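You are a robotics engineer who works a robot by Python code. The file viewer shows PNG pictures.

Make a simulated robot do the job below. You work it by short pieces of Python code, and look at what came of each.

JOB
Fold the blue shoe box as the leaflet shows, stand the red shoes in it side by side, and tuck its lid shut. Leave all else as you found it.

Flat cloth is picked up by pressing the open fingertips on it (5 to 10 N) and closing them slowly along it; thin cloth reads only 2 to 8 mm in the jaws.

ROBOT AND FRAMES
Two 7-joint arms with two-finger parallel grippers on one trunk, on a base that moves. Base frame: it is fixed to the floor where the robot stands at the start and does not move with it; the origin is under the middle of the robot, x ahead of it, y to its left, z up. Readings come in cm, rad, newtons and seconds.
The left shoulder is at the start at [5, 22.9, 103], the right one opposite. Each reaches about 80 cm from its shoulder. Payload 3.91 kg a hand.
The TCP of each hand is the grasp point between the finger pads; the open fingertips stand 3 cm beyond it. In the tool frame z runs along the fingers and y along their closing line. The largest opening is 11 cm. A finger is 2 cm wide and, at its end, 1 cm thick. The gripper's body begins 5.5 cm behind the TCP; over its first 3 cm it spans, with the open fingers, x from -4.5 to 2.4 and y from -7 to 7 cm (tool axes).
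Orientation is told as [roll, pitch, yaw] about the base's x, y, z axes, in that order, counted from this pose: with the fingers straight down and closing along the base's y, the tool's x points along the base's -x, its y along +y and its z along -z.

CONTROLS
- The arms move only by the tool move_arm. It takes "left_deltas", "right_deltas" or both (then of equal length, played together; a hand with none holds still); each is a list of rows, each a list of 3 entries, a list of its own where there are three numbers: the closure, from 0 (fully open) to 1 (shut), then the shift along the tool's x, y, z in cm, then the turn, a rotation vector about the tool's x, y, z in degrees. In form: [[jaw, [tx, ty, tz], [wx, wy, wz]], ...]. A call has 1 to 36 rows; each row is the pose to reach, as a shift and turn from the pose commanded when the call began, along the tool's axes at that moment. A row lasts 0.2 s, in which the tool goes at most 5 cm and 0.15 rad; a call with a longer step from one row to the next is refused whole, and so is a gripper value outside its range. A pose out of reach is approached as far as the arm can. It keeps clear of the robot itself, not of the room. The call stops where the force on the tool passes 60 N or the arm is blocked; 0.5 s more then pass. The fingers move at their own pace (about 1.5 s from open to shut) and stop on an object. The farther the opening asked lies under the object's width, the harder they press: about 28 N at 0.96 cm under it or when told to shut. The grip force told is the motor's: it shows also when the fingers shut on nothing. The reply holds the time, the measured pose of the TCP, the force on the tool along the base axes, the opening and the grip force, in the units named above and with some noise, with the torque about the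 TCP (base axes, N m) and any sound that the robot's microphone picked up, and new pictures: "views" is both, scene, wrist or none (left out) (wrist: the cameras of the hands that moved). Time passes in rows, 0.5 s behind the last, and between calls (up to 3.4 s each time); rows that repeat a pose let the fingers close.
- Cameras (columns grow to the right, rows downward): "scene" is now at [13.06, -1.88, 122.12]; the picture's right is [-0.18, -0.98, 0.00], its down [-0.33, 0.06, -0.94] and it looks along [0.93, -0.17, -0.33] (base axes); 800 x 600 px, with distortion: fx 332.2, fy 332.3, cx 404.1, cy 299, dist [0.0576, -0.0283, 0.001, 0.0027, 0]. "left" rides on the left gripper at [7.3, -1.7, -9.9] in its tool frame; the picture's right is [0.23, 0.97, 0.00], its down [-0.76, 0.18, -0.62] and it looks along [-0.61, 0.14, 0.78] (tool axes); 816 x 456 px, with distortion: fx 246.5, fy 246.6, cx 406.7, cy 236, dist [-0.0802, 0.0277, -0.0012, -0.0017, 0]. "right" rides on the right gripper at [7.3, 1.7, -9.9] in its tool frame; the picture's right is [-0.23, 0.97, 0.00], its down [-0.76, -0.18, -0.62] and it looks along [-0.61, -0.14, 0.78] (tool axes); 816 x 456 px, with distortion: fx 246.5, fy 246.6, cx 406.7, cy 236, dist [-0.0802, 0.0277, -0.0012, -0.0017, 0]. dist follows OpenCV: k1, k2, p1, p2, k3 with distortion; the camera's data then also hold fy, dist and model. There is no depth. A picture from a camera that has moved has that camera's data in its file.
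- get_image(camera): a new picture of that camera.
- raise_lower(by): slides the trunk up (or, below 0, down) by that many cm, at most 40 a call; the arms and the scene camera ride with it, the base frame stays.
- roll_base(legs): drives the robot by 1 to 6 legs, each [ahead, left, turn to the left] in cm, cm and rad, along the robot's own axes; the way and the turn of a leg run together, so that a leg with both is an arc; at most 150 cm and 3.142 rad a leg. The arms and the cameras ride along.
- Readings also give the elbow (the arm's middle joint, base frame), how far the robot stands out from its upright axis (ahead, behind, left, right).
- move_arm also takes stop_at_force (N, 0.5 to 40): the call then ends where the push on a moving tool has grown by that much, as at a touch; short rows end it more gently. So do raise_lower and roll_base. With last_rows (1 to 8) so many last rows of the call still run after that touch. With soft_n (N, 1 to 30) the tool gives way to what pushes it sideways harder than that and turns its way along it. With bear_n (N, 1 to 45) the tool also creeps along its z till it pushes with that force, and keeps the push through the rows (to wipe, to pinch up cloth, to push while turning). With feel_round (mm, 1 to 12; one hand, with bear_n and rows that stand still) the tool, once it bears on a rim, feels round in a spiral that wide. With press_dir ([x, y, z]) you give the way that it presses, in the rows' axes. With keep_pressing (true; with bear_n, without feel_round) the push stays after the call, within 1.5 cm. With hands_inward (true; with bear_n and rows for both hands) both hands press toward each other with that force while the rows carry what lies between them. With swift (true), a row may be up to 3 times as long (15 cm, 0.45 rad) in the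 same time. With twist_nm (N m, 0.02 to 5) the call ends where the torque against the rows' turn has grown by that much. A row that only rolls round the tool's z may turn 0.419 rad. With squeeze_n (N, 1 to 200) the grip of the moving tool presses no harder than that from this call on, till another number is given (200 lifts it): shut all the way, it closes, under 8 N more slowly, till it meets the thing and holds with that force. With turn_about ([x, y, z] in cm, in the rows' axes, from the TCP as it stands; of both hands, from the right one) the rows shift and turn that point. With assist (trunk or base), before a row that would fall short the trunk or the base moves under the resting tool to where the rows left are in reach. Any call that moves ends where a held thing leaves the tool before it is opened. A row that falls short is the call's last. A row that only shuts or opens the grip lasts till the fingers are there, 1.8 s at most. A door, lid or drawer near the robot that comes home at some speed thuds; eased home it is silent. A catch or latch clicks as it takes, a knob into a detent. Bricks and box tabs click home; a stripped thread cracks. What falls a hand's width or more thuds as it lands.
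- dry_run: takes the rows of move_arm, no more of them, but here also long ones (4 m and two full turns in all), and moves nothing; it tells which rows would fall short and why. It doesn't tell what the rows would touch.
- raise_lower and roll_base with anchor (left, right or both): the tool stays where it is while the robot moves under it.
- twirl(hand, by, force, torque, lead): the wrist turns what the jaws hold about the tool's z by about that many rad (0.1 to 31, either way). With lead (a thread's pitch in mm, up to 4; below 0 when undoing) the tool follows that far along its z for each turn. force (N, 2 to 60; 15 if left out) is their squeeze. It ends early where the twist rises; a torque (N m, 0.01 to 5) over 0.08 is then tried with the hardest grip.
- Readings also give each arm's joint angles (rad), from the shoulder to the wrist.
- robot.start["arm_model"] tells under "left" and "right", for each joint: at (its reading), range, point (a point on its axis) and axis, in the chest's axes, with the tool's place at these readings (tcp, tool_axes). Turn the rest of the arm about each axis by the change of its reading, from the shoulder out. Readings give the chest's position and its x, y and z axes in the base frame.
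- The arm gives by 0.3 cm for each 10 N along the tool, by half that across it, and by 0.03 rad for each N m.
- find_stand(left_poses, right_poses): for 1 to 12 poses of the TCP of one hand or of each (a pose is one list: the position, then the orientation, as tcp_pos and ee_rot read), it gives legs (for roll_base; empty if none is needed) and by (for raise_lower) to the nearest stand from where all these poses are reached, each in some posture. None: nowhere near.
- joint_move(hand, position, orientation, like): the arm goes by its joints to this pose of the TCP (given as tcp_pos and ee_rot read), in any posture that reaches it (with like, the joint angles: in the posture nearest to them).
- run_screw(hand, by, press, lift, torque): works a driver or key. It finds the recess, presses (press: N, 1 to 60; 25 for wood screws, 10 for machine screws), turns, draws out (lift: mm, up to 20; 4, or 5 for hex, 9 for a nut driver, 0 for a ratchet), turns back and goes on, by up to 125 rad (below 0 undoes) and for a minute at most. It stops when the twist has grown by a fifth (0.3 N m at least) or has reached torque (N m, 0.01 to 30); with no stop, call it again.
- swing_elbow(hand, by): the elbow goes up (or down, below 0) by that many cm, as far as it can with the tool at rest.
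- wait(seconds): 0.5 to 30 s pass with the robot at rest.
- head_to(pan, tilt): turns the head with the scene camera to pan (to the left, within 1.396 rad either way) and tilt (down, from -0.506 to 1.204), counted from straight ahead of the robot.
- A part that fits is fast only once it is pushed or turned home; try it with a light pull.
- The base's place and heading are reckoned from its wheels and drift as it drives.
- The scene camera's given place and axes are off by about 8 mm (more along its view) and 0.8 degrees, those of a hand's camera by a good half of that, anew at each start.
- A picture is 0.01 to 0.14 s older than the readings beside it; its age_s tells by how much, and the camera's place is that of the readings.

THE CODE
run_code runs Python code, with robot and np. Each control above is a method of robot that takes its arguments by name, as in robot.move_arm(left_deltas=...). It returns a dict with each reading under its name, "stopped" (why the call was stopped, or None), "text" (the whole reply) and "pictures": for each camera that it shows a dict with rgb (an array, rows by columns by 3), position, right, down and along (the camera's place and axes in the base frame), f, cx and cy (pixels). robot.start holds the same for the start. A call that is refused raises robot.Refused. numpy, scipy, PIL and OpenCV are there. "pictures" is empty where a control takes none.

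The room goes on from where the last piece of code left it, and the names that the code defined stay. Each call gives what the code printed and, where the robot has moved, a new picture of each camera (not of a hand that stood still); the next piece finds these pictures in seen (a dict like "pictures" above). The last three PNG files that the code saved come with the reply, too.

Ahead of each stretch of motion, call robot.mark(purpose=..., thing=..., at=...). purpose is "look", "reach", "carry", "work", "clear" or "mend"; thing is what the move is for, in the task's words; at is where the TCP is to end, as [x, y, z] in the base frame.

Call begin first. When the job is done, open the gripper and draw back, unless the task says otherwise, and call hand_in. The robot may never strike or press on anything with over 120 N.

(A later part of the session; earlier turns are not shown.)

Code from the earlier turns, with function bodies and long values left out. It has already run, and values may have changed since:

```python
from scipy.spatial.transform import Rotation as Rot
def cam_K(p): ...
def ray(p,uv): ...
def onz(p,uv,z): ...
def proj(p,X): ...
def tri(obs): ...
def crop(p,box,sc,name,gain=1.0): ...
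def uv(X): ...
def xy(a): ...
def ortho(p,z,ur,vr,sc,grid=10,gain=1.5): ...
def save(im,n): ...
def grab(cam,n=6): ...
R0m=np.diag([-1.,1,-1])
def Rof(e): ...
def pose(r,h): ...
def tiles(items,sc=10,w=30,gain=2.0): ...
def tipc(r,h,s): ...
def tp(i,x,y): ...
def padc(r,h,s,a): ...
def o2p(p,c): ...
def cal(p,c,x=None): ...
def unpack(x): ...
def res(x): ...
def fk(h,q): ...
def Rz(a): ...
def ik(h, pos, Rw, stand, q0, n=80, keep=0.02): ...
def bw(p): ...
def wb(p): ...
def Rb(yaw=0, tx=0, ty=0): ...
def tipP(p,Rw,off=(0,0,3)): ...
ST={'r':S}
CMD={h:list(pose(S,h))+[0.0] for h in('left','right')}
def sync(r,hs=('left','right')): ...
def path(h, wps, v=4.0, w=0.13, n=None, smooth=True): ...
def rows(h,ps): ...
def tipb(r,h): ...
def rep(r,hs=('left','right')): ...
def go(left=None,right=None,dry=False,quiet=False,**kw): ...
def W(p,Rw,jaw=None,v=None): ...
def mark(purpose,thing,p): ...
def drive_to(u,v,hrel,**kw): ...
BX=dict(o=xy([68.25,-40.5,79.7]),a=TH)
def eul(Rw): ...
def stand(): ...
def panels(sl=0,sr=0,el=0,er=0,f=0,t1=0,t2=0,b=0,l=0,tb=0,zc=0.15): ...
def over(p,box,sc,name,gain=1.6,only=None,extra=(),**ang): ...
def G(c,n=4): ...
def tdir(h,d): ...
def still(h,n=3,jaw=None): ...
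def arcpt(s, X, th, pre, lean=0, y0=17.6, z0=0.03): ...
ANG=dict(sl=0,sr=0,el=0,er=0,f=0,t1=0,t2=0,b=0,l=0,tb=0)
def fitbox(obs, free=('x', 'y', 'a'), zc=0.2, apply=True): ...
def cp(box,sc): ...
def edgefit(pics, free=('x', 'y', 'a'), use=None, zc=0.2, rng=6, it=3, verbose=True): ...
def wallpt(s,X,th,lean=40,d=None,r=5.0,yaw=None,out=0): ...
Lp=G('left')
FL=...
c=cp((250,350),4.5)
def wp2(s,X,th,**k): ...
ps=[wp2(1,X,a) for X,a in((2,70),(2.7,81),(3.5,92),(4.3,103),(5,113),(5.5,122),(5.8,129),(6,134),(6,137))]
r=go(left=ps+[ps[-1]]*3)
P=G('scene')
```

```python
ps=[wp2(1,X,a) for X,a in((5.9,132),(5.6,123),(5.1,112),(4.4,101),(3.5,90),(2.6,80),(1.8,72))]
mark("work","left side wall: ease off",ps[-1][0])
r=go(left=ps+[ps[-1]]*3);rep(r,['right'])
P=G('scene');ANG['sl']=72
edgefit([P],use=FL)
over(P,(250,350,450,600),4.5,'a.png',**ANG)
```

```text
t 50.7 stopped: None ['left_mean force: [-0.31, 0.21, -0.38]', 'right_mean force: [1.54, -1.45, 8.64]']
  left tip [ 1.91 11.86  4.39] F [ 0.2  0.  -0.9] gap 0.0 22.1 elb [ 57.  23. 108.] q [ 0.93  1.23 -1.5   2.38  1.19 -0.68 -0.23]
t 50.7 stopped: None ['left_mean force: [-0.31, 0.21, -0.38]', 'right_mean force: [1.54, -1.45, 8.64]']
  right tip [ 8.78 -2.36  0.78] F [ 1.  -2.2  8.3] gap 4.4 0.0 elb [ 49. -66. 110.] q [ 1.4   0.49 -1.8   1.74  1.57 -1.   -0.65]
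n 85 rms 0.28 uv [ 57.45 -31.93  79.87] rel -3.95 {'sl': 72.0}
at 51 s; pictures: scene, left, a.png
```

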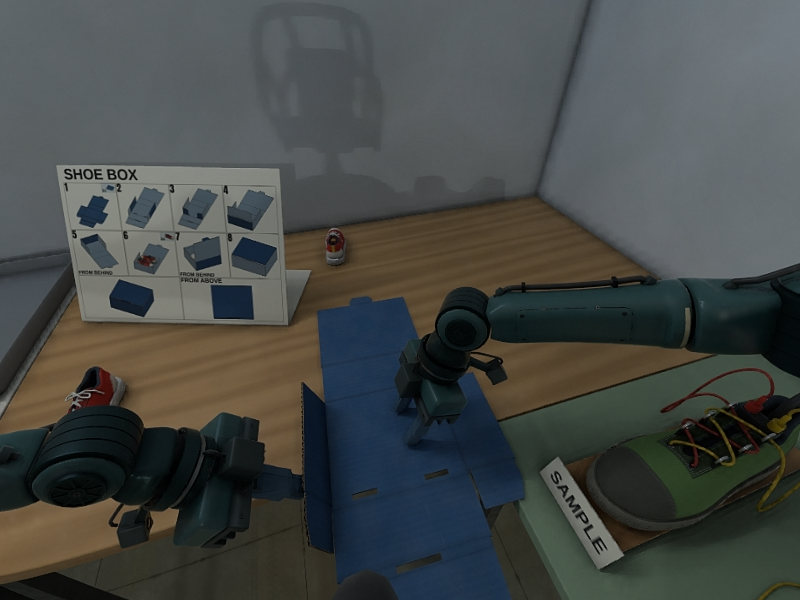

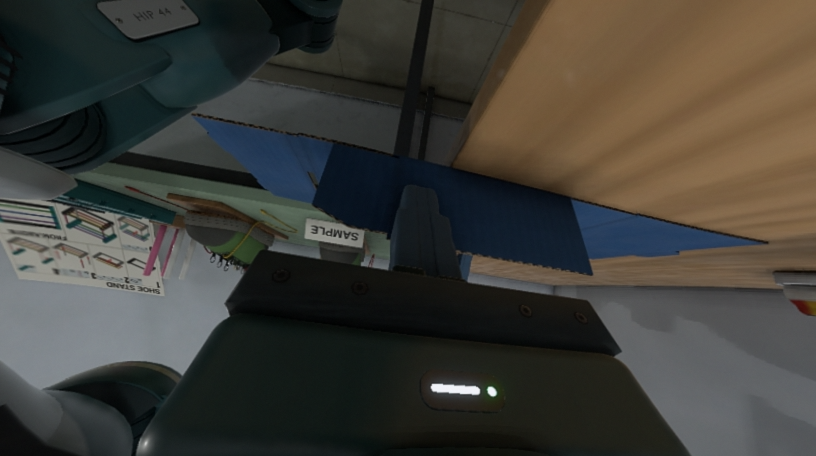

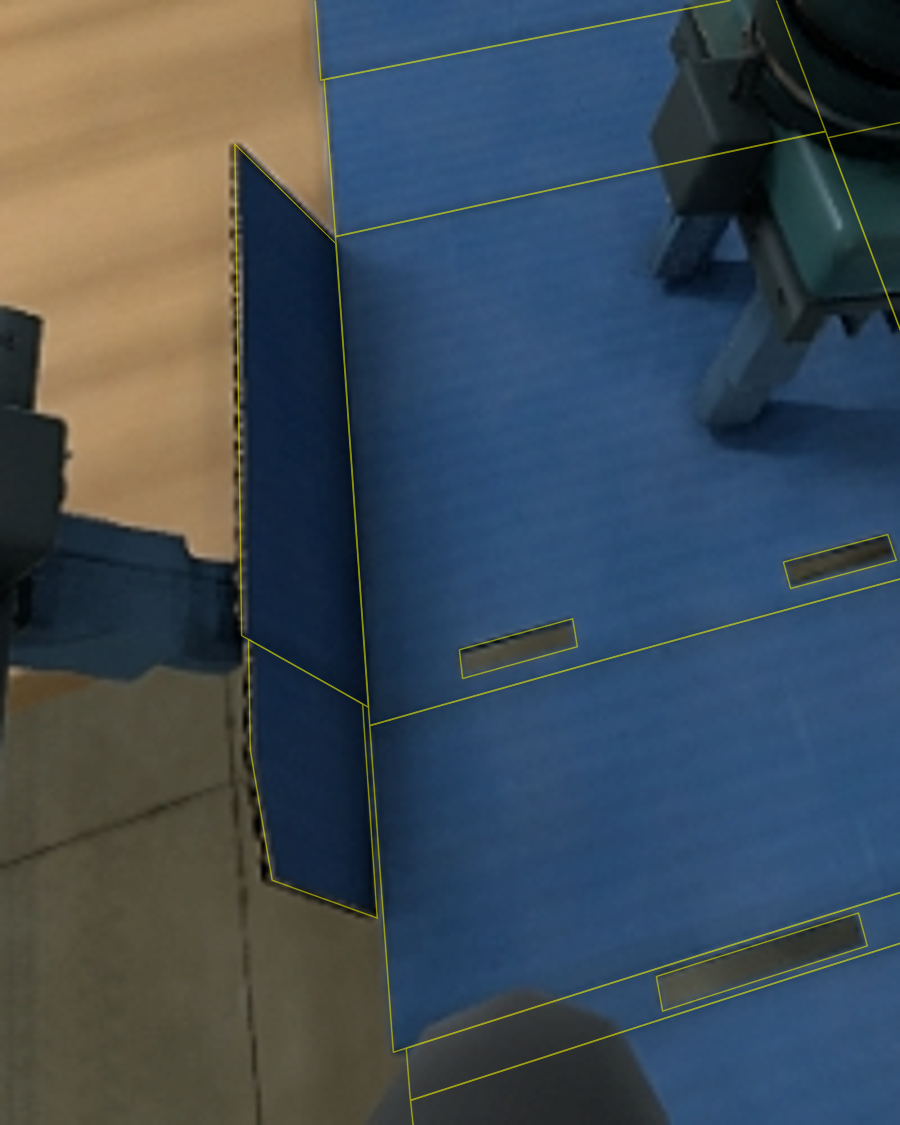

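```python
ps=[wp2(1,1.8,a) for a in(66,58,53)]
mark("work","left side wall: let it go",ps[-1][0])
r=go(left=ps+[ps[-1]]*2)
P=G('scene')
edgefit([P],use={**FL,'sidel':[(1,2),(2,3)]},free=('x','y','a','sl'),rng=12,it=4)
over(P,(250,350,450,600),4.5,'a.png',**ANG)
```

```text
t 51.8 stopped: None ['left_mean force: [-0.1, 0.14, 0.14]', 'right_mean force: [1.12, -1.26, 8.86]']
  left tip [ 1.95 13.28  3.48] F [-0.1 -0.5  0.3] gap 0.0 22.1 elb [ 56.  24. 109.] q [ 0.91  1.28 -1.51  2.37  1.22 -0.64 -0.3 ]
n 106 rms 0.34 uv [ 57.44 -31.92  79.87] rel -3.95 {'sl': 70.8}
at 52 s; pictures: scene, left, a.png
```

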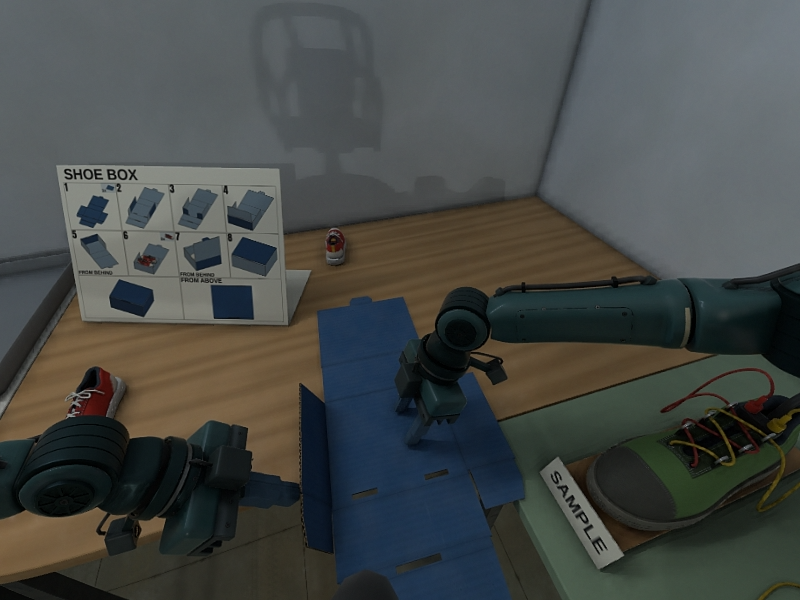

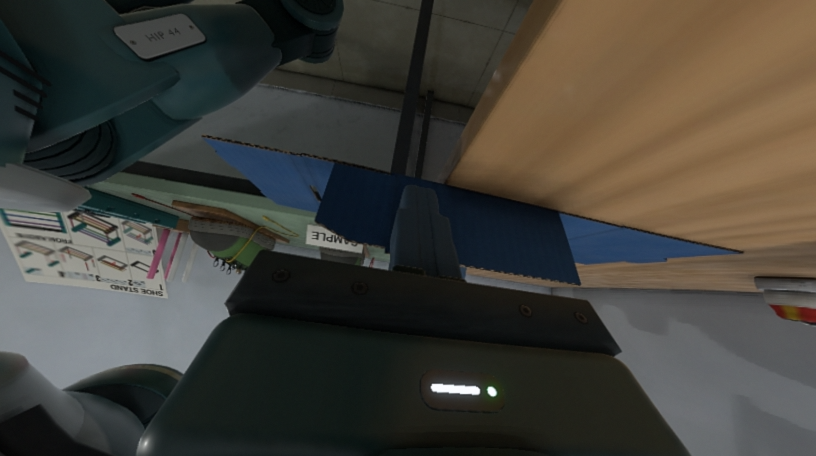

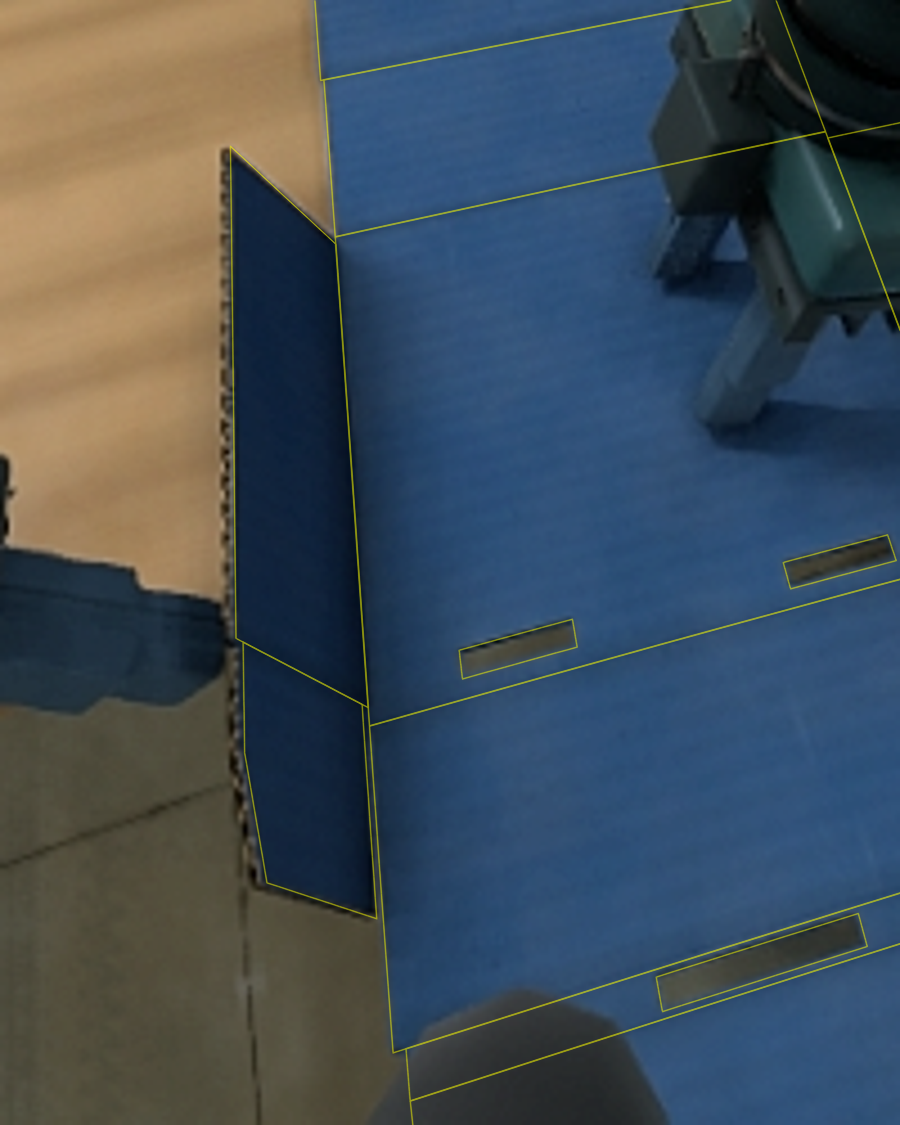

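```python
def wp3(s,X,th,r=5.0,lean=None):
    if th<120: return wallpt(s,X,th,lean=40,r=r)
    lean=np.interp(th,[120,170],[40,18]) if lean is None else lean
    t=np.radians(th);Rw=Rb(-90*s,-lean*s);n=np.array([np.sin(t),-np.cos(t)])
    lift=max(0,2*np.sin(np.radians(lean-(180-th))))
    e=r*np.array([np.cos(t),np.sin(t)])+n*(.15+lift)
    return (tipP((X,s*(9.42+e[0]),.15+e[1]),Rw,(-1,0,3)),Rw,1.0)
ps=[wp3(1,X,a,r) for X,a,r in((3,58,5.2),(5,65,5.5),(6.5,74,5.8),(7,86,5.8),(7,99,5.8),(7,112,5.8),(7,124,5.8),(7,135,5.8),(7,143,5.8))]
ps2=[wp3(1,7,a,5.8) for a in(148,153,158,162,166,169)]
go(ps+ps2,dry=True)
mark("work","left side wall: crease it hard",ps2[-1][0])
r=go(left=ps)
r=go(left=ps2+[ps2[-1]]*2,stop_at_force=7);rep(r,['right'])
P=G('scene');ANG['sl']=167
edgefit([P],use=FL)
over(P,(250,350,450,600),4.5,'a.png',**ANG)
```

```text
dry 15 every row is in reach
t 54.2 stopped: None []
  left tip [7.05 5.95 3.37] F [0.6 4.9 4.3] gap 0.0 21.7 elb [ 64.  14. 105.] q [ 1.11  0.87 -1.51  2.16  1.19 -0.98 -0.05]
t 55.3 stopped: stopped in row 3 (left hand): the force on the tool changed by as much as was asked; the commanded pose now lies on the row's line, as far along as the tool got []
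  left tip [7.05 5.65 3.28] F [-1.5  3.7  3.1] gap 0.0 22.0 elb [ 65.  13. 106.] q [ 1.13  0.83 -1.51  2.15  1.18 -1.05 -0.01]
t 55.3 stopped: stopped in row 3 (left hand): the force on the tool changed by as much as was asked; the commanded pose now lies on the row's line, as far along as the tool got []
  right tip [ 8.8  -2.41  0.78] F [ 1.4 -2.8  8.5] gap 4.4 0.1 elb [ 49. -66. 110.] q [ 1.4   0.49 -1.8   1.75  1.58 -1.01 -0.65]
n 79 rms 0.31 uv [ 57.45 -31.94  79.87] rel -3.95 {'sl': 167.0}
at 55 s; pictures: scene, left, a.png
```

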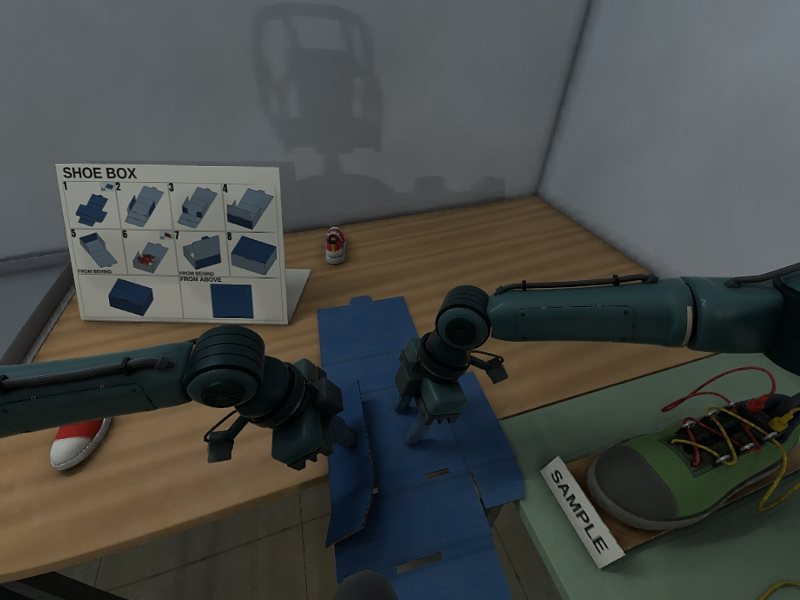

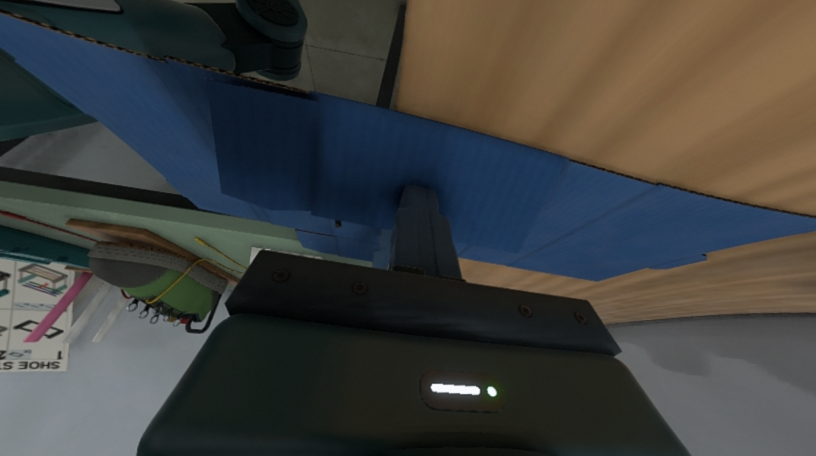

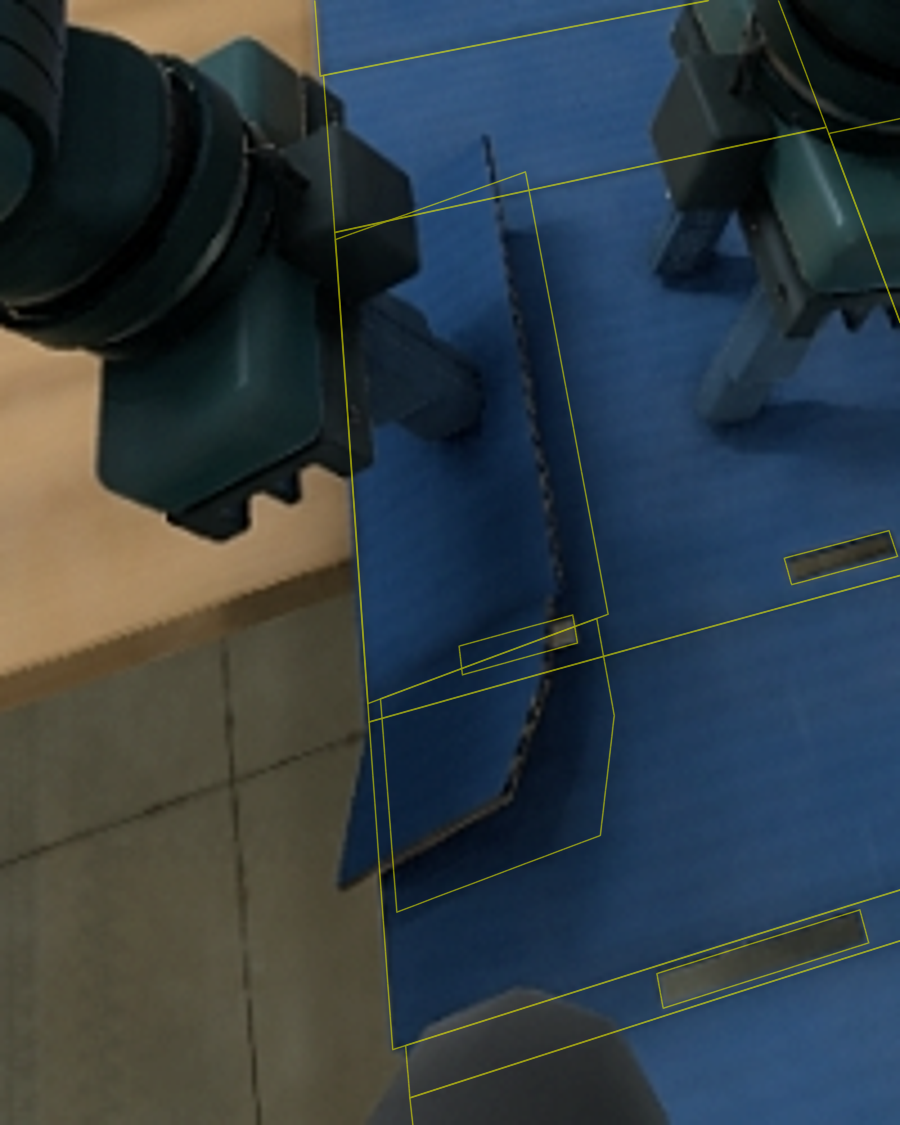

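```python
c=cp((250,350),4.5)
fitbox([(P,'sidel',2,c(486,136)),(P,'sidel',1,c(558,592)),(P,'earl',3,c(510,797)),(P,'earl',4,c(340,888))],free=('sl','el'),apply=False)
ps=[wp3(1,X,a,5.8) for X,a in((7,138),(6.9,128),(6.6,116),(6,103),(5,90),(3.5,78))]
Rl40=Rb(-90,-40)
CMDs=list(CMD['left']);CMD['left']=list(ps[-1])
ps+=path('left',[W((1.5,13.3,4.3),Rl40),W((-1.0,14.2,3.6),Rl40)],v=1.7);CMD['left']=CMDs
mark("reach","left ear",ps[-1][0])
r=go(left=ps+[ps[-1]]*2)
P=G('scene');ANG.update(sl=75,el=0)
edgefit([P],use={**FL,'sidel':[(1,2),(2,3)]},free=('x','y','a','sl'),rng=12,it=4)
over(P,(250,350,450,600),4.5,'a.png',**ANG)
```

```text
res [ 0.1 -0.3  1.  -1.1 -0.3 -0.1  0.1  0.4]
uv [ 57.45 -31.94  79.87] rel -3.95 {'sl': 144.3, 'sr': 0.0, 'el': -22.0, 'er': 0.0, 'f': 0.0, 't1': 0.0, 't2': 0.0, 'b': 0.0, 'l': 0.0, 'tb': 0.0}
t 57.7 stopped: None ['left_mean force: [-0.43, -0.17, -0.2]', 'right_mean force: [1.99, -1.54, 8.53]']
  left tip [-1.04 14.28  3.65] F [-0.3 -0.2  0.2] gap 0.0 21.6 elb [ 55.  25. 109.] q [ 0.87  1.34 -1.53  2.48  1.1  -0.64 -0.22]
n 103 rms 0.31 uv [ 57.42 -31.95  79.87] rel -3.92 {'sl': 78.7}
at 58 s; pictures: scene, left, a.png
```

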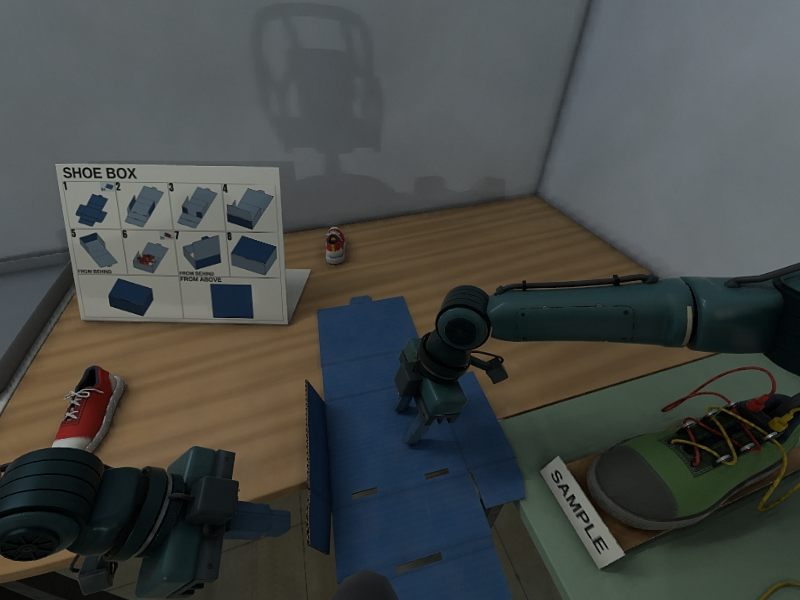

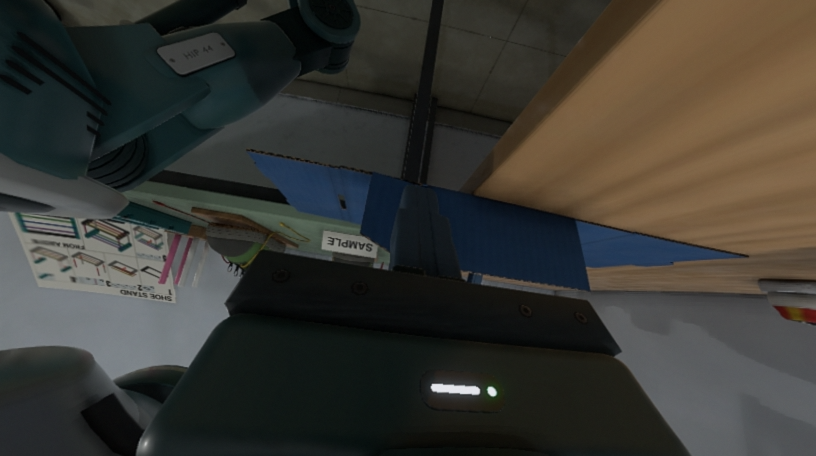

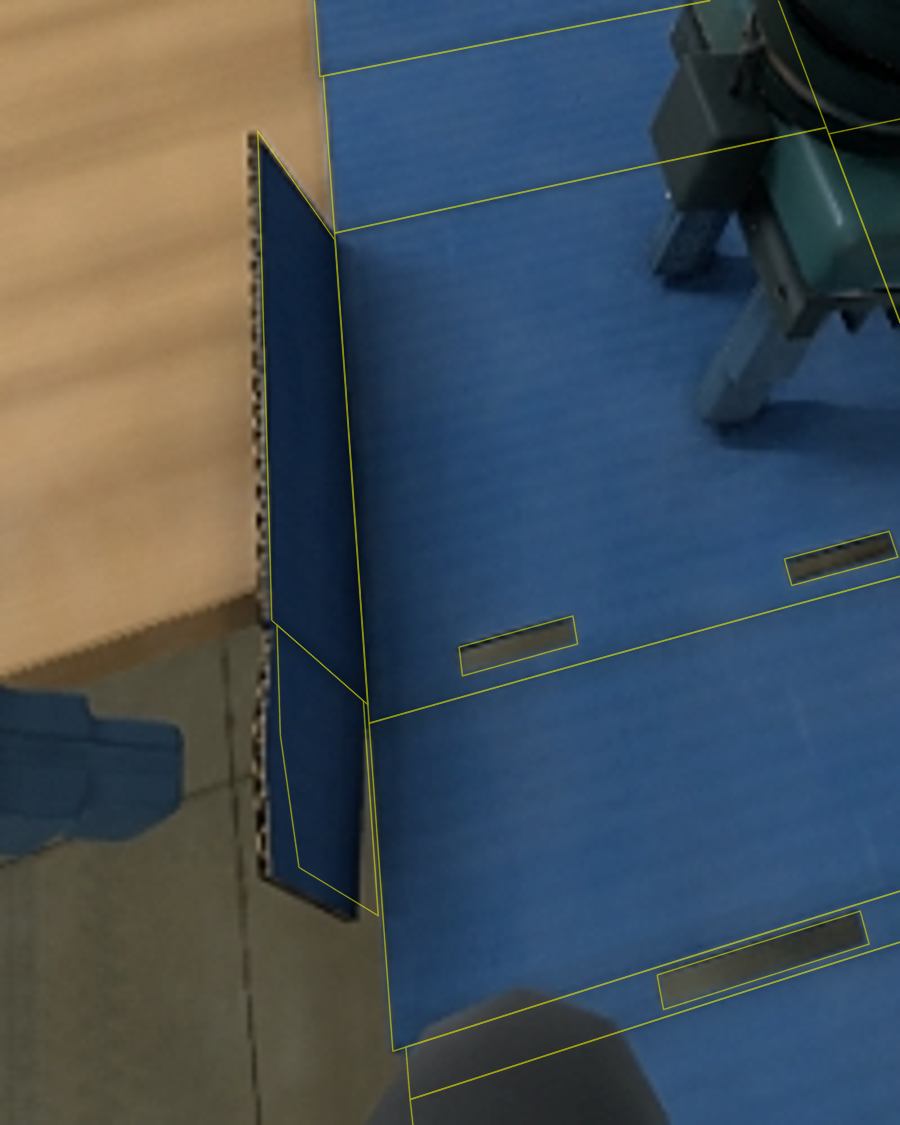

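```python
def fing(gap=0):
    g=gap/2;a=[(x,y*(g+1),z) for x in(-1,1) for y in(-1,1) for z in(3,0)]
    return np.array(a+[(x,y*(g+1.65),z) for x in(-1,1) for y in(-1,1) for z in(0,-1.5)],float)
def earpt(s,e,Rw,wall=80,rho=3.6,h=2.0,gapx=0):
    t=np.radians(wall);e=np.radians(e)
    up=np.array([0,s*np.cos(t),np.sin(t)]);nin=np.array([0,-s*np.sin(t),np.cos(t)]);X=np.array([1.,0,0])
    d=-np.cos(e)*X+np.sin(e)*nin;n=np.sin(e)*X+np.cos(e)*nin      # n: the way the ear is pushed
    H=np.array([0.47,s*9.42,.15]);Rl_=Rz(BX['a']).T@Rw
    F=(fing()-[0,0,3])@Rl_.T
    c=H+d*rho+up*h
    c=c-n*((F@n).max()+.15+gapx)
    c=c+up*(h-c[2])/up[2]
    return (tipP(c,Rw),Rw,1.0)
def earR(s,e): return Rb(-90*s,-s*np.interp(e,[0,45,90,135],[32,24,12,3]),np.interp(e,[0,45,90,135],[0,10,16,14]))
ps=path('left',[earpt(1,-14,earR(1,-14),77,h=2.3)],v=1.5)
ps+=[earpt(1,e,earR(1,e),w,h=2.1) for e,w in((-2,78),(12,80),(27,82),(42,83),(57,83),(72,82),(87,80),(101,78),(114,76),(125,74),(134,72),(139,71))]
print(np.array([wb(p+3*Rm[:,2]) for p,Rm,j in ps]).round(1).tolist())
go(ps,dry=True)
mark("work","fold the left ear in",ps[-1][0])
r=go(left=ps+[ps[-1]]*3);rep(r,['right'])
P=G('scene');edgefit([P],use=FL);ANG.update(sl=72,el=135)
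over(P,(250,350,450,600),4.5,'a.png',**ANG);over(G('left'),(200,60,700,330),2.4,'b.png',**ANG)
```

```text
[[-1.5, 13.5, 3.2], [-2.1, 12.8, 2.7], [-2.7, 12.1, 2.3], [-3.1, 11.1, 2.1], [-3.3, 10.3, 2.1], [-3.4, 9.3, 2.1], [-3.2, 8.3, 2.1], [-2.7, 7.4, 2.1], [-1.9, 6.7, 2.1], [-0.9, 6.2, 2.1], [-0.1, 6.0, 2.1], [0.6, 5.9, 2.1], [1.3, 6.0, 2.1], [1.9, 6.3, 2.1], [2.2, 6.4, 2.1]]
dry 15 left hand would fall short: row 5, 6, 7 (row 5: joint 4 at its end (1 is at the shoulder); short by 0.7 cm and 0.035 rad; another posture of the arm reaches the last pose; with assist the robot looks for a place from which the rows are in reach)
t 59.0 stopped: None ['left hand out of reach, approached as far as the arm can: row 5 (row 5: joint 4 at its end (1 is at the shoulder); short by 0.5 cm and 0.035 rad)']
  left tip [-3.28 10.74  2.05] F [-0.5  0.2 -0.1] gap 0.0 21.7 elb [ 59.  20. 104.] q [ 0.87  1.06 -1.54  2.51  0.8  -0.99  0.15]
t 59.0 stopped: None ['left hand out of reach, approached as far as the arm can: row 5 (row 5: joint 4 at its end (1 is at the shoulder); short by 0.5 cm and 0.035 rad)']
  right tip [ 8.8  -2.36  0.78] F [ 0.5 -1.9  8.9] gap 4.4 0.0 elb [ 49. -66. 110.] q [ 1.4   0.49 -1.8   1.75  1.57 -1.01 -0.65]
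n 85 rms 0.29 uv [ 57.41 -31.94  79.87] rel -3.94 {'sl': 78.7}
at 59 s; pictures: scene, left, a.png, b.png
```

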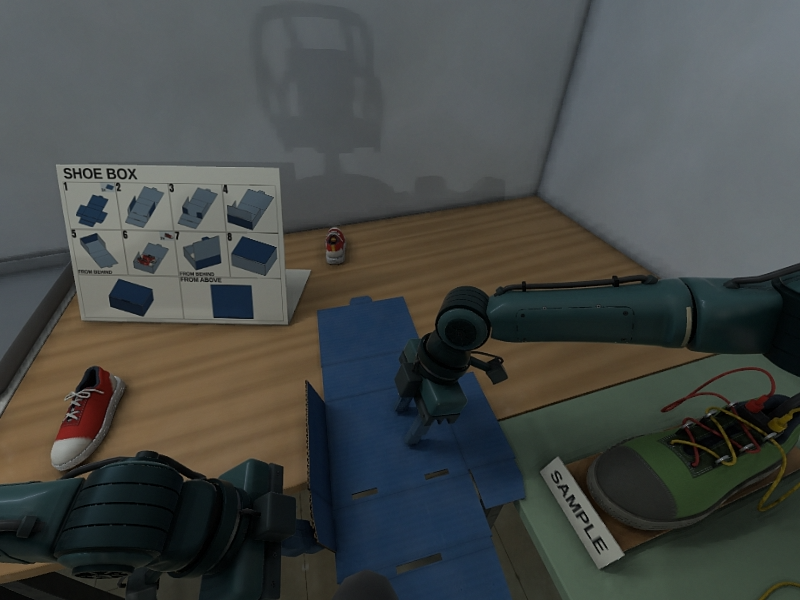

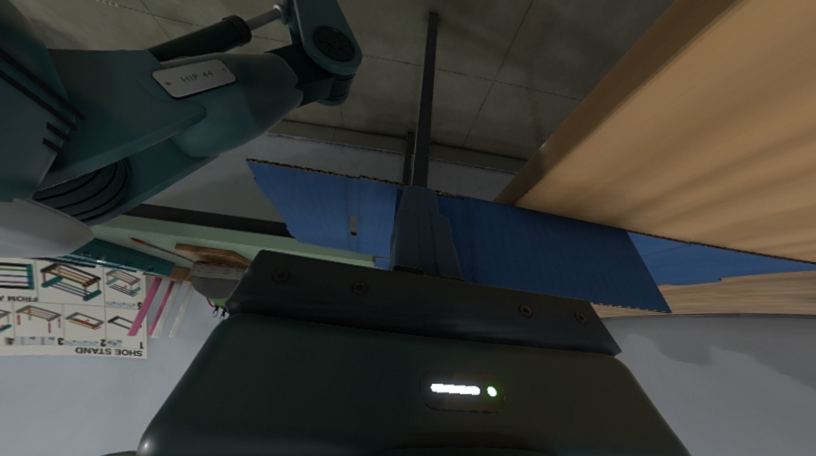

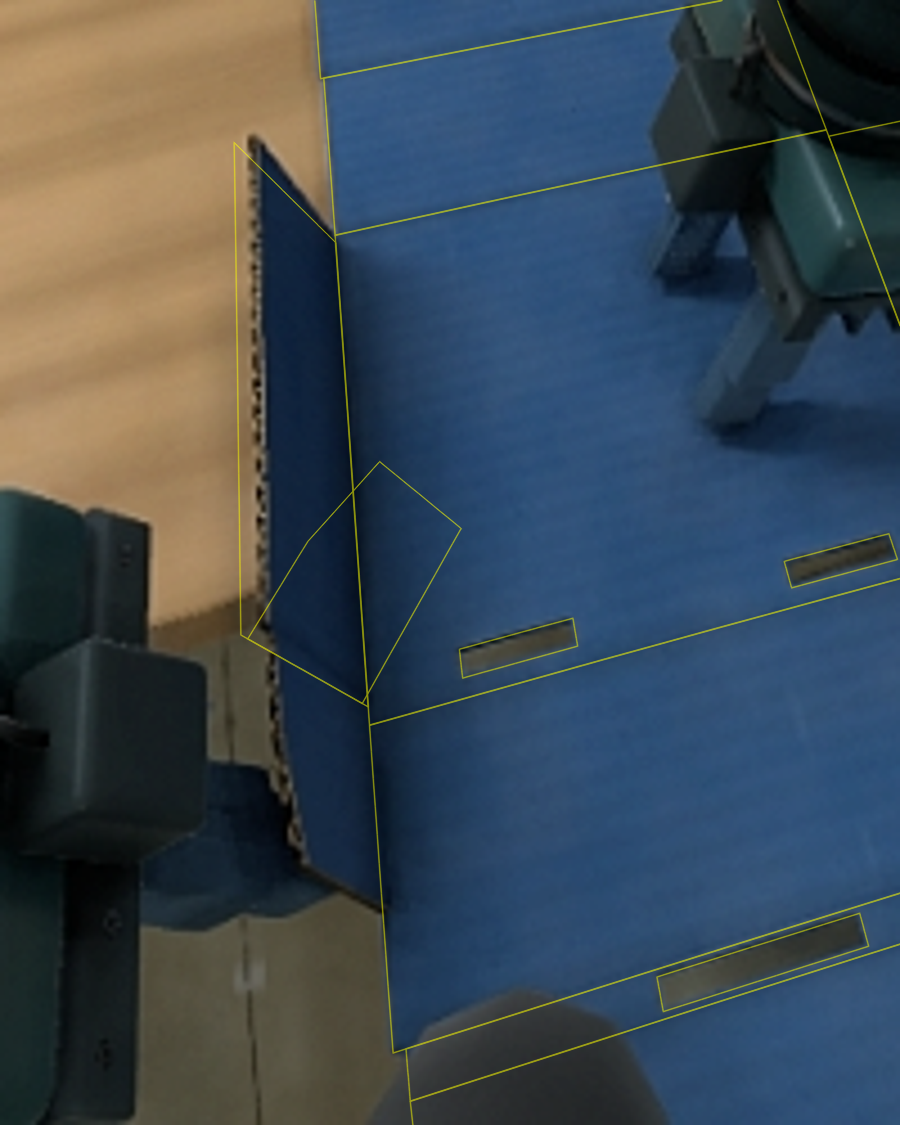

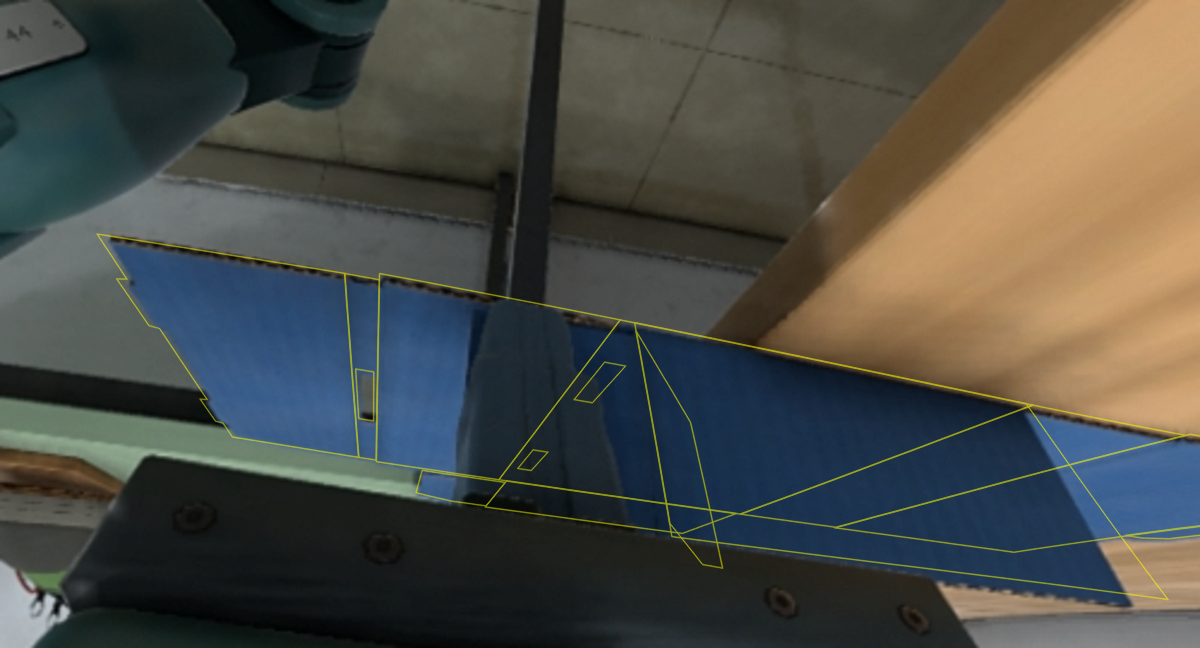

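```python
sync(ST['r'],['left']);CMD['left'][2]=1.0
_go=go
def go(left=None,right=None,dry=False,check=True,**kw):
    if dry: return _go(left,right,dry=True)
    if check:
        ps={h:list(x) for h,x in(('left',left),('right',right)) if x};n=max(len(x) for x in ps.values())
        for x in ps.values(): x+=[x[-1]]*(n-len(x))
        t=robot.dry_run(**{h+'_deltas':rows(h,x[:36]) for h,x in ps.items()})['text']
        if 'every row' not in t: raise RuntimeError(t)
    r=_go(left,right,**kw)
    if 'out of reach' in r['text']:
        sync(r,[h for h,x in(('left',left),('right',right)) if x]);print('FELL SHORT')
    return r
def earR(s,e): return Rb(-90*s,-s*np.interp(e,[0,15,45,90,135],[28,25,18,10,3]),np.interp(e,[0,15,45,90,135],[3,3,6,13,13]))
ps=[earpt(1,e,earR(1,e),w,h=2.1) for e,w in((14,80),(27,82),(42,83),(57,83),(72,82),(87,80),(101,78),(114,76),(125,74),(134,72),(139,71))]
mark("work","fold the left ear in",ps[-1][0])
r=go(left=ps+[ps[-1]]*3);rep(r,['right'])
P=G('scene');edgefit([P],use=FL);ANG.update(sl=72,el=135)
over(P,(250,350,450,600),4.5,'a.png',**ANG);over(G('left'),(200,60,700,330),2.4,'b.png',**ANG)
```

```text
Traceback (most recent call last):
  File "code32", line 18, in <module>
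    r=go(left=ps+[ps[-1]]*3);rep(r,['right'])
  File "code32", line 10, in go
    if 'every row' not in t: raise RuntimeError(t)
                             ^^^^^^^^^^^^^^^^^^^^^
RuntimeError: left hand would fall short: row 1 (row 1: joint 4 at its end (1 is at the shoulder); short by 0.4 cm and 0.052 rad; another posture of the arm reaches the last pose; with assist the robot looks for a place from which the rows are in reach)
at 59 s; pictures: scene
```

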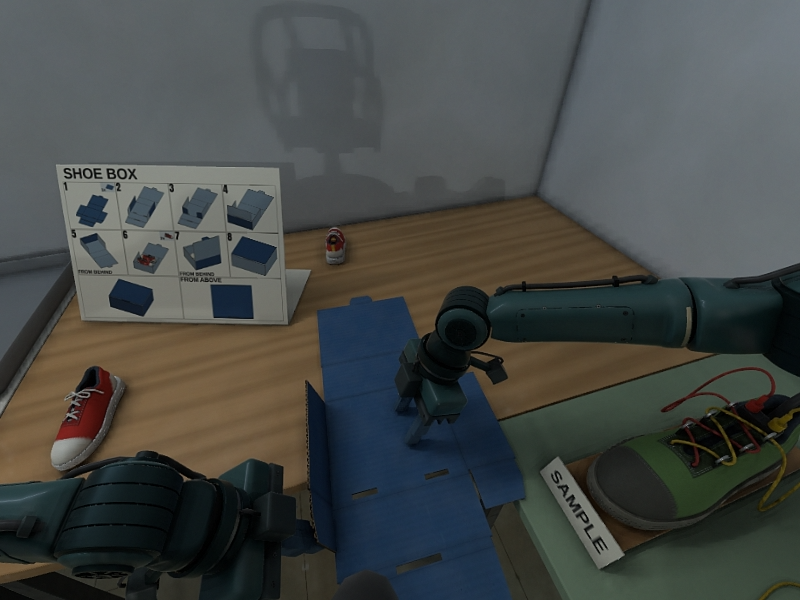

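```python
print(ST['r']['text'].split('head pan')[1])
print(robot.dry_run(left_deltas=[[1,[0,0,0],[0,0,0]]])['text'])
print(np.degrees(Rot.from_matrix(Rz(BX['a']).T@CMD['left'][1]@(Rz(np.radians(-90))@R0m).T).as_rotvec()))
def sim(h,ps,show=True):
    q=ST['r'][h+'_joint angles'];out=[]
    for p,Rm,j in ps:
        q,e,el=ik(h,p,Rm,stand(),q);out.append((q,e,uv(el)))
        if show: print(wb(p+3*Rm[:,2]).round(1),q.round(2),round(e,3),uv(el).round(0))
    return out
_=sim('left',ps);print(rows('left',ps)[0])
```

```text
, tilt: [0.0, 0.719]
every row is in reach
[-29.97   -0.97   -0.259]
[-3.3 10.2  2.1] [ 0.86  0.95 -1.51  2.51  0.77 -1.17  0.22] 0.014 [ 61.  17. 102.]
[-3.4  9.4  2.1] [ 0.86  0.86 -1.5   2.51  0.74 -1.3   0.28] 0.005 [ 62.  15. 101.]
[-3.2  8.4  2.1] [ 0.88  0.76 -1.51  2.49  0.74 -1.42  0.33] 0.0 [ 63.  12. 100.]
[-2.8  7.4  2.1] [ 0.91  0.67 -1.52  2.46  0.72 -1.52  0.37] 0.0 [64.  9. 99.]
[-2.   6.7  2.1] [ 0.93  0.6  -1.53  2.42  0.71 -1.6   0.39] 0.0 [65.  7. 99.]
[-0.9  6.2  2.1] [ 0.95  0.54 -1.54  2.38  0.71 -1.66  0.4 ] 0.0 [65.  5. 99.]
[-0.1  6.   2.1] [ 0.97  0.51 -1.54  2.34  0.74 -1.69  0.39] 0.0 [66.  4. 99.]
[0.6 5.9 2.1] [ 0.99  0.49 -1.53  2.3   0.77 -1.71  0.38] 0.0 [ 66.   4. 100.]
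[1.3 6.  2.1] [ 1.    0.48 -1.52  2.28  0.8  -1.73  0.36] 0.001 [ 66.   3. 100.]
[1.9 6.2 2.1] [ 1.01  0.48 -1.52  2.26  0.82 -1.74  0.35] 0.001 [ 66.   3. 100.]
[2.2 6.4 2.1] [ 1.02  0.49 -1.52  2.25  0.82 -1.74  0.34] 0.0 [ 66.   3. 100.]
[1.0, [-0.7442400341310846, -0.1796962604008808, 0.240280944493064], [-1.9952808663004142, 4.7700728423987035, 0.3100733740291584]]
at 59 s; pictures: scene
```

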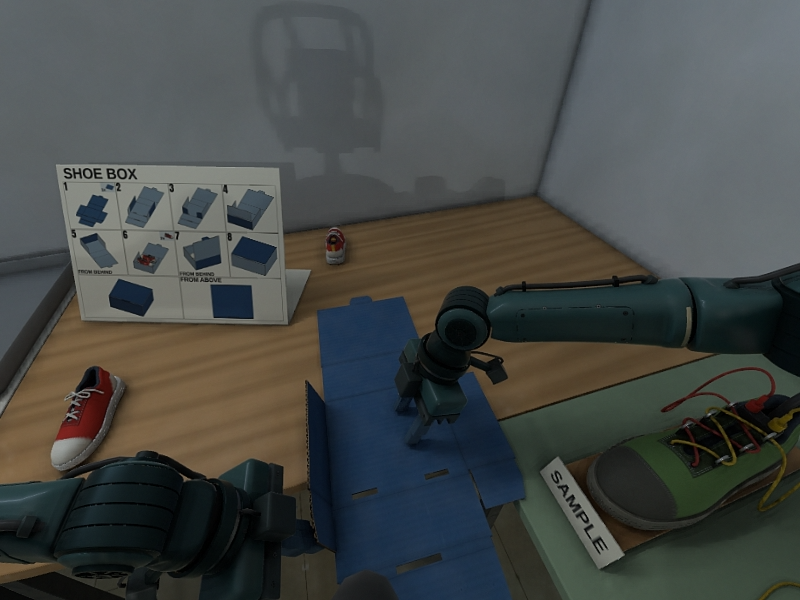

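```python
def earR(s,e): return Rb(-90*s,-s*np.interp(e,[0,15,45,90,135],[28,25,18,10,3]),np.interp(e,[0,28,45,90,135],[-1,0,4,13,13]))
ps=[earpt(1,e,earR(1,e),w,h=2.1) for e,w in((14,80),(27,82),(42,83),(57,83),(72,82),(87,80),(101,78),(114,76),(125,74),(134,72),(139,71))]
mark("work","fold the left ear in",ps[-1][0])
r=go(left=ps+[ps[-1]]*3);rep(r,['right'])
P=G('scene');edgefit([P],use=FL);ANG.update(sl=72,el=135)
over(P,(250,350,450,600),4.5,'a.png',**ANG);over(G('left'),(200,60,700,330),2.4,'b.png',**ANG)
```

```text
t 61.9 stopped: None ['left_mean force: [-0.46, -0.91, 1.17]', 'right_mean force: [1.88, -0.75, 9.12]']
  left tip [2.38 6.42 2.22] F [ 0.8 -0.9 -0.1] gap 0.0 22.0 elb [ 67.   3. 102.] q [ 1.09  0.49 -1.58  2.25  0.86 -1.69  0.38]
t 61.9 stopped: None ['left_mean force: [-0.46, -0.91, 1.17]', 'right_mean force: [1.88, -0.75, 9.12]']
  right tip [ 8.85 -2.32  0.78] F [ 1.6 -0.4  8.1] gap 4.4 0.0 elb [ 49. -66. 110.] q [ 1.4   0.49 -1.8   1.75  1.57 -1.01 -0.65]
n 83 rms 0.27 uv [ 57.48 -31.87  79.87] rel -4.1 {'sl': 72.0, 'el': 135.0}
at 62 s; pictures: scene, left, a.png, b.png
```

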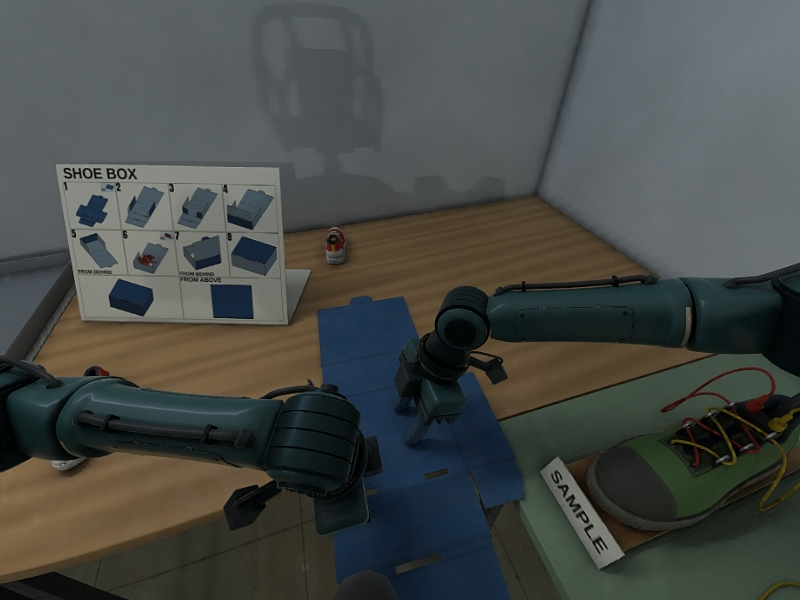

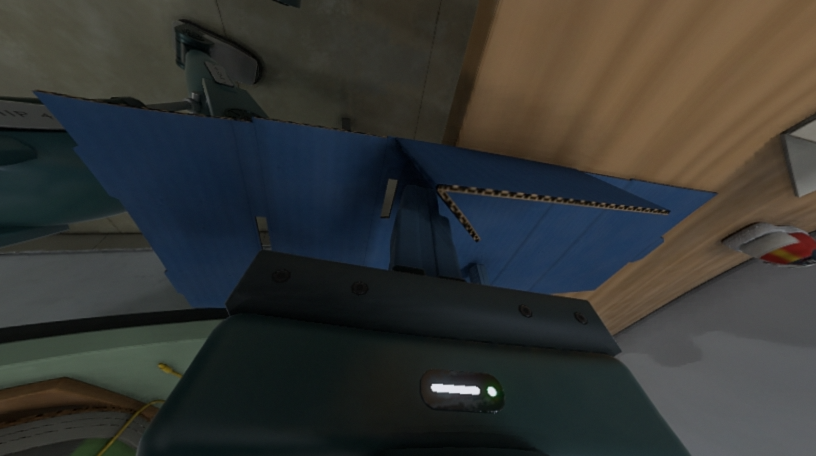

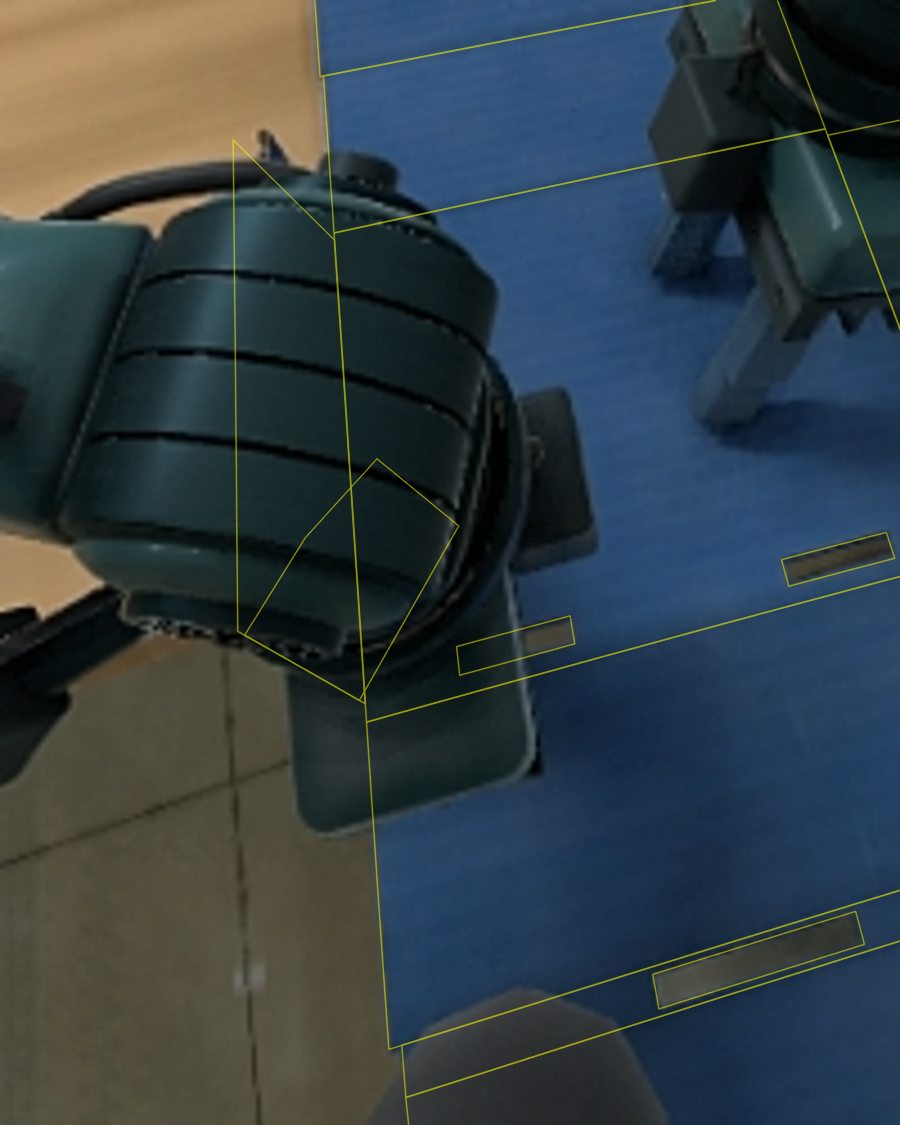

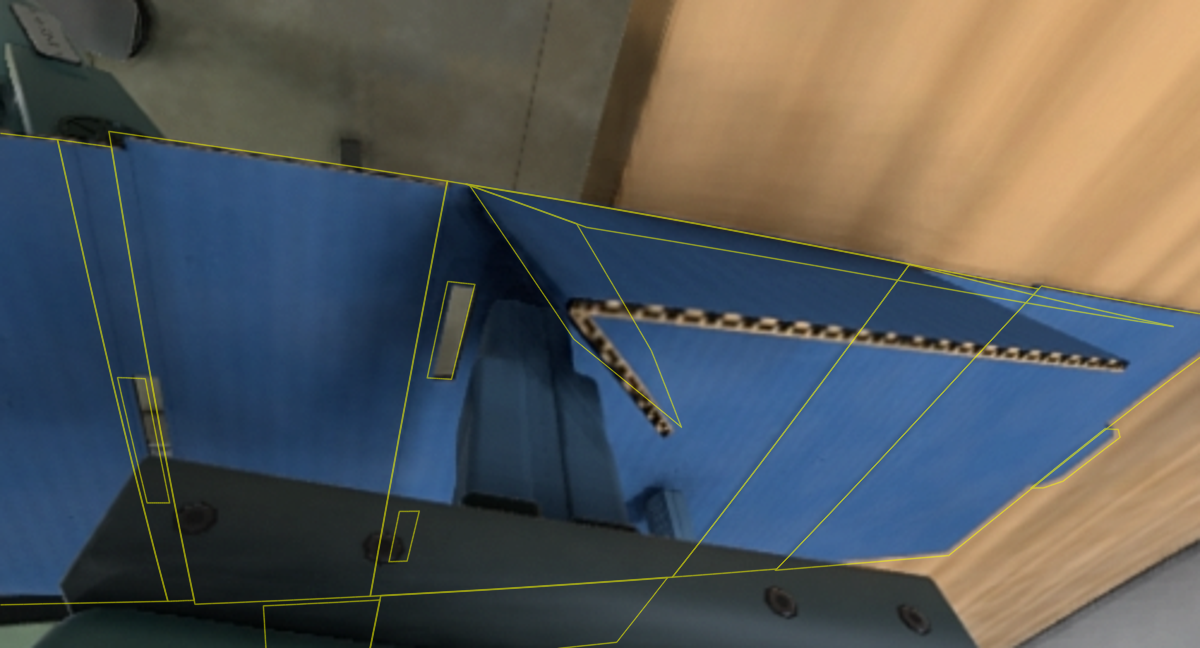

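```python
Lp=G('left');c=cp((200,60),2.4)
fitbox([(Lp,'sidel',1,c(573,305)),(Lp,'sidel',2,c(1127,366)),(Lp,'earl',3,c(668,432))],free=('sl','el'))
ps=[earpt(1,e,earR(1,e),w,h=2.1) for e,w in((139,76),(144,77),(146,78),(146,78),(146,78))]
print(np.array([wb(p+3*Rm[:,2]) for p,Rm,j in ps]).round(1).tolist())
back=[earpt(1,e,earR(1,e),w,h=2.1,rho=rh) for e,w,rh in((140,78,3.7),(128,78,3.9),(114,78,4.2),(100,78,4.6),(90,78,5.2))]
print(np.array([wb(p+3*Rm[:,2]) for p,Rm,j in back]).round(1).tolist())
```

```text
res [-1.8 -0.3  6.   1.8  1.   4. ]
uv [ 57.48 -31.87  79.87] rel -4.1 {'sl': 80.5, 'sr': 0.0, 'el': 139.3, 'er': 0.0, 'f': 0.0, 't1': 0.0, 't2': 0.0, 'b': 0.0, 'l': 0.0, 'tb': 0.0}
[[2.2, 6.3, 2.1], [2.5, 6.5, 2.1], [2.6, 6.5, 2.1], [2.6, 6.5, 2.1], [2.6, 6.5, 2.1]]
[[2.3, 6.2, 2.1], [1.7, 5.7, 2.1], [0.9, 5.3, 2.1], [-0.0, 5.0, 2.1], [-0.7, 4.5, 2.1]]
at 62 s; pictures: none, as the robot has not moved
```

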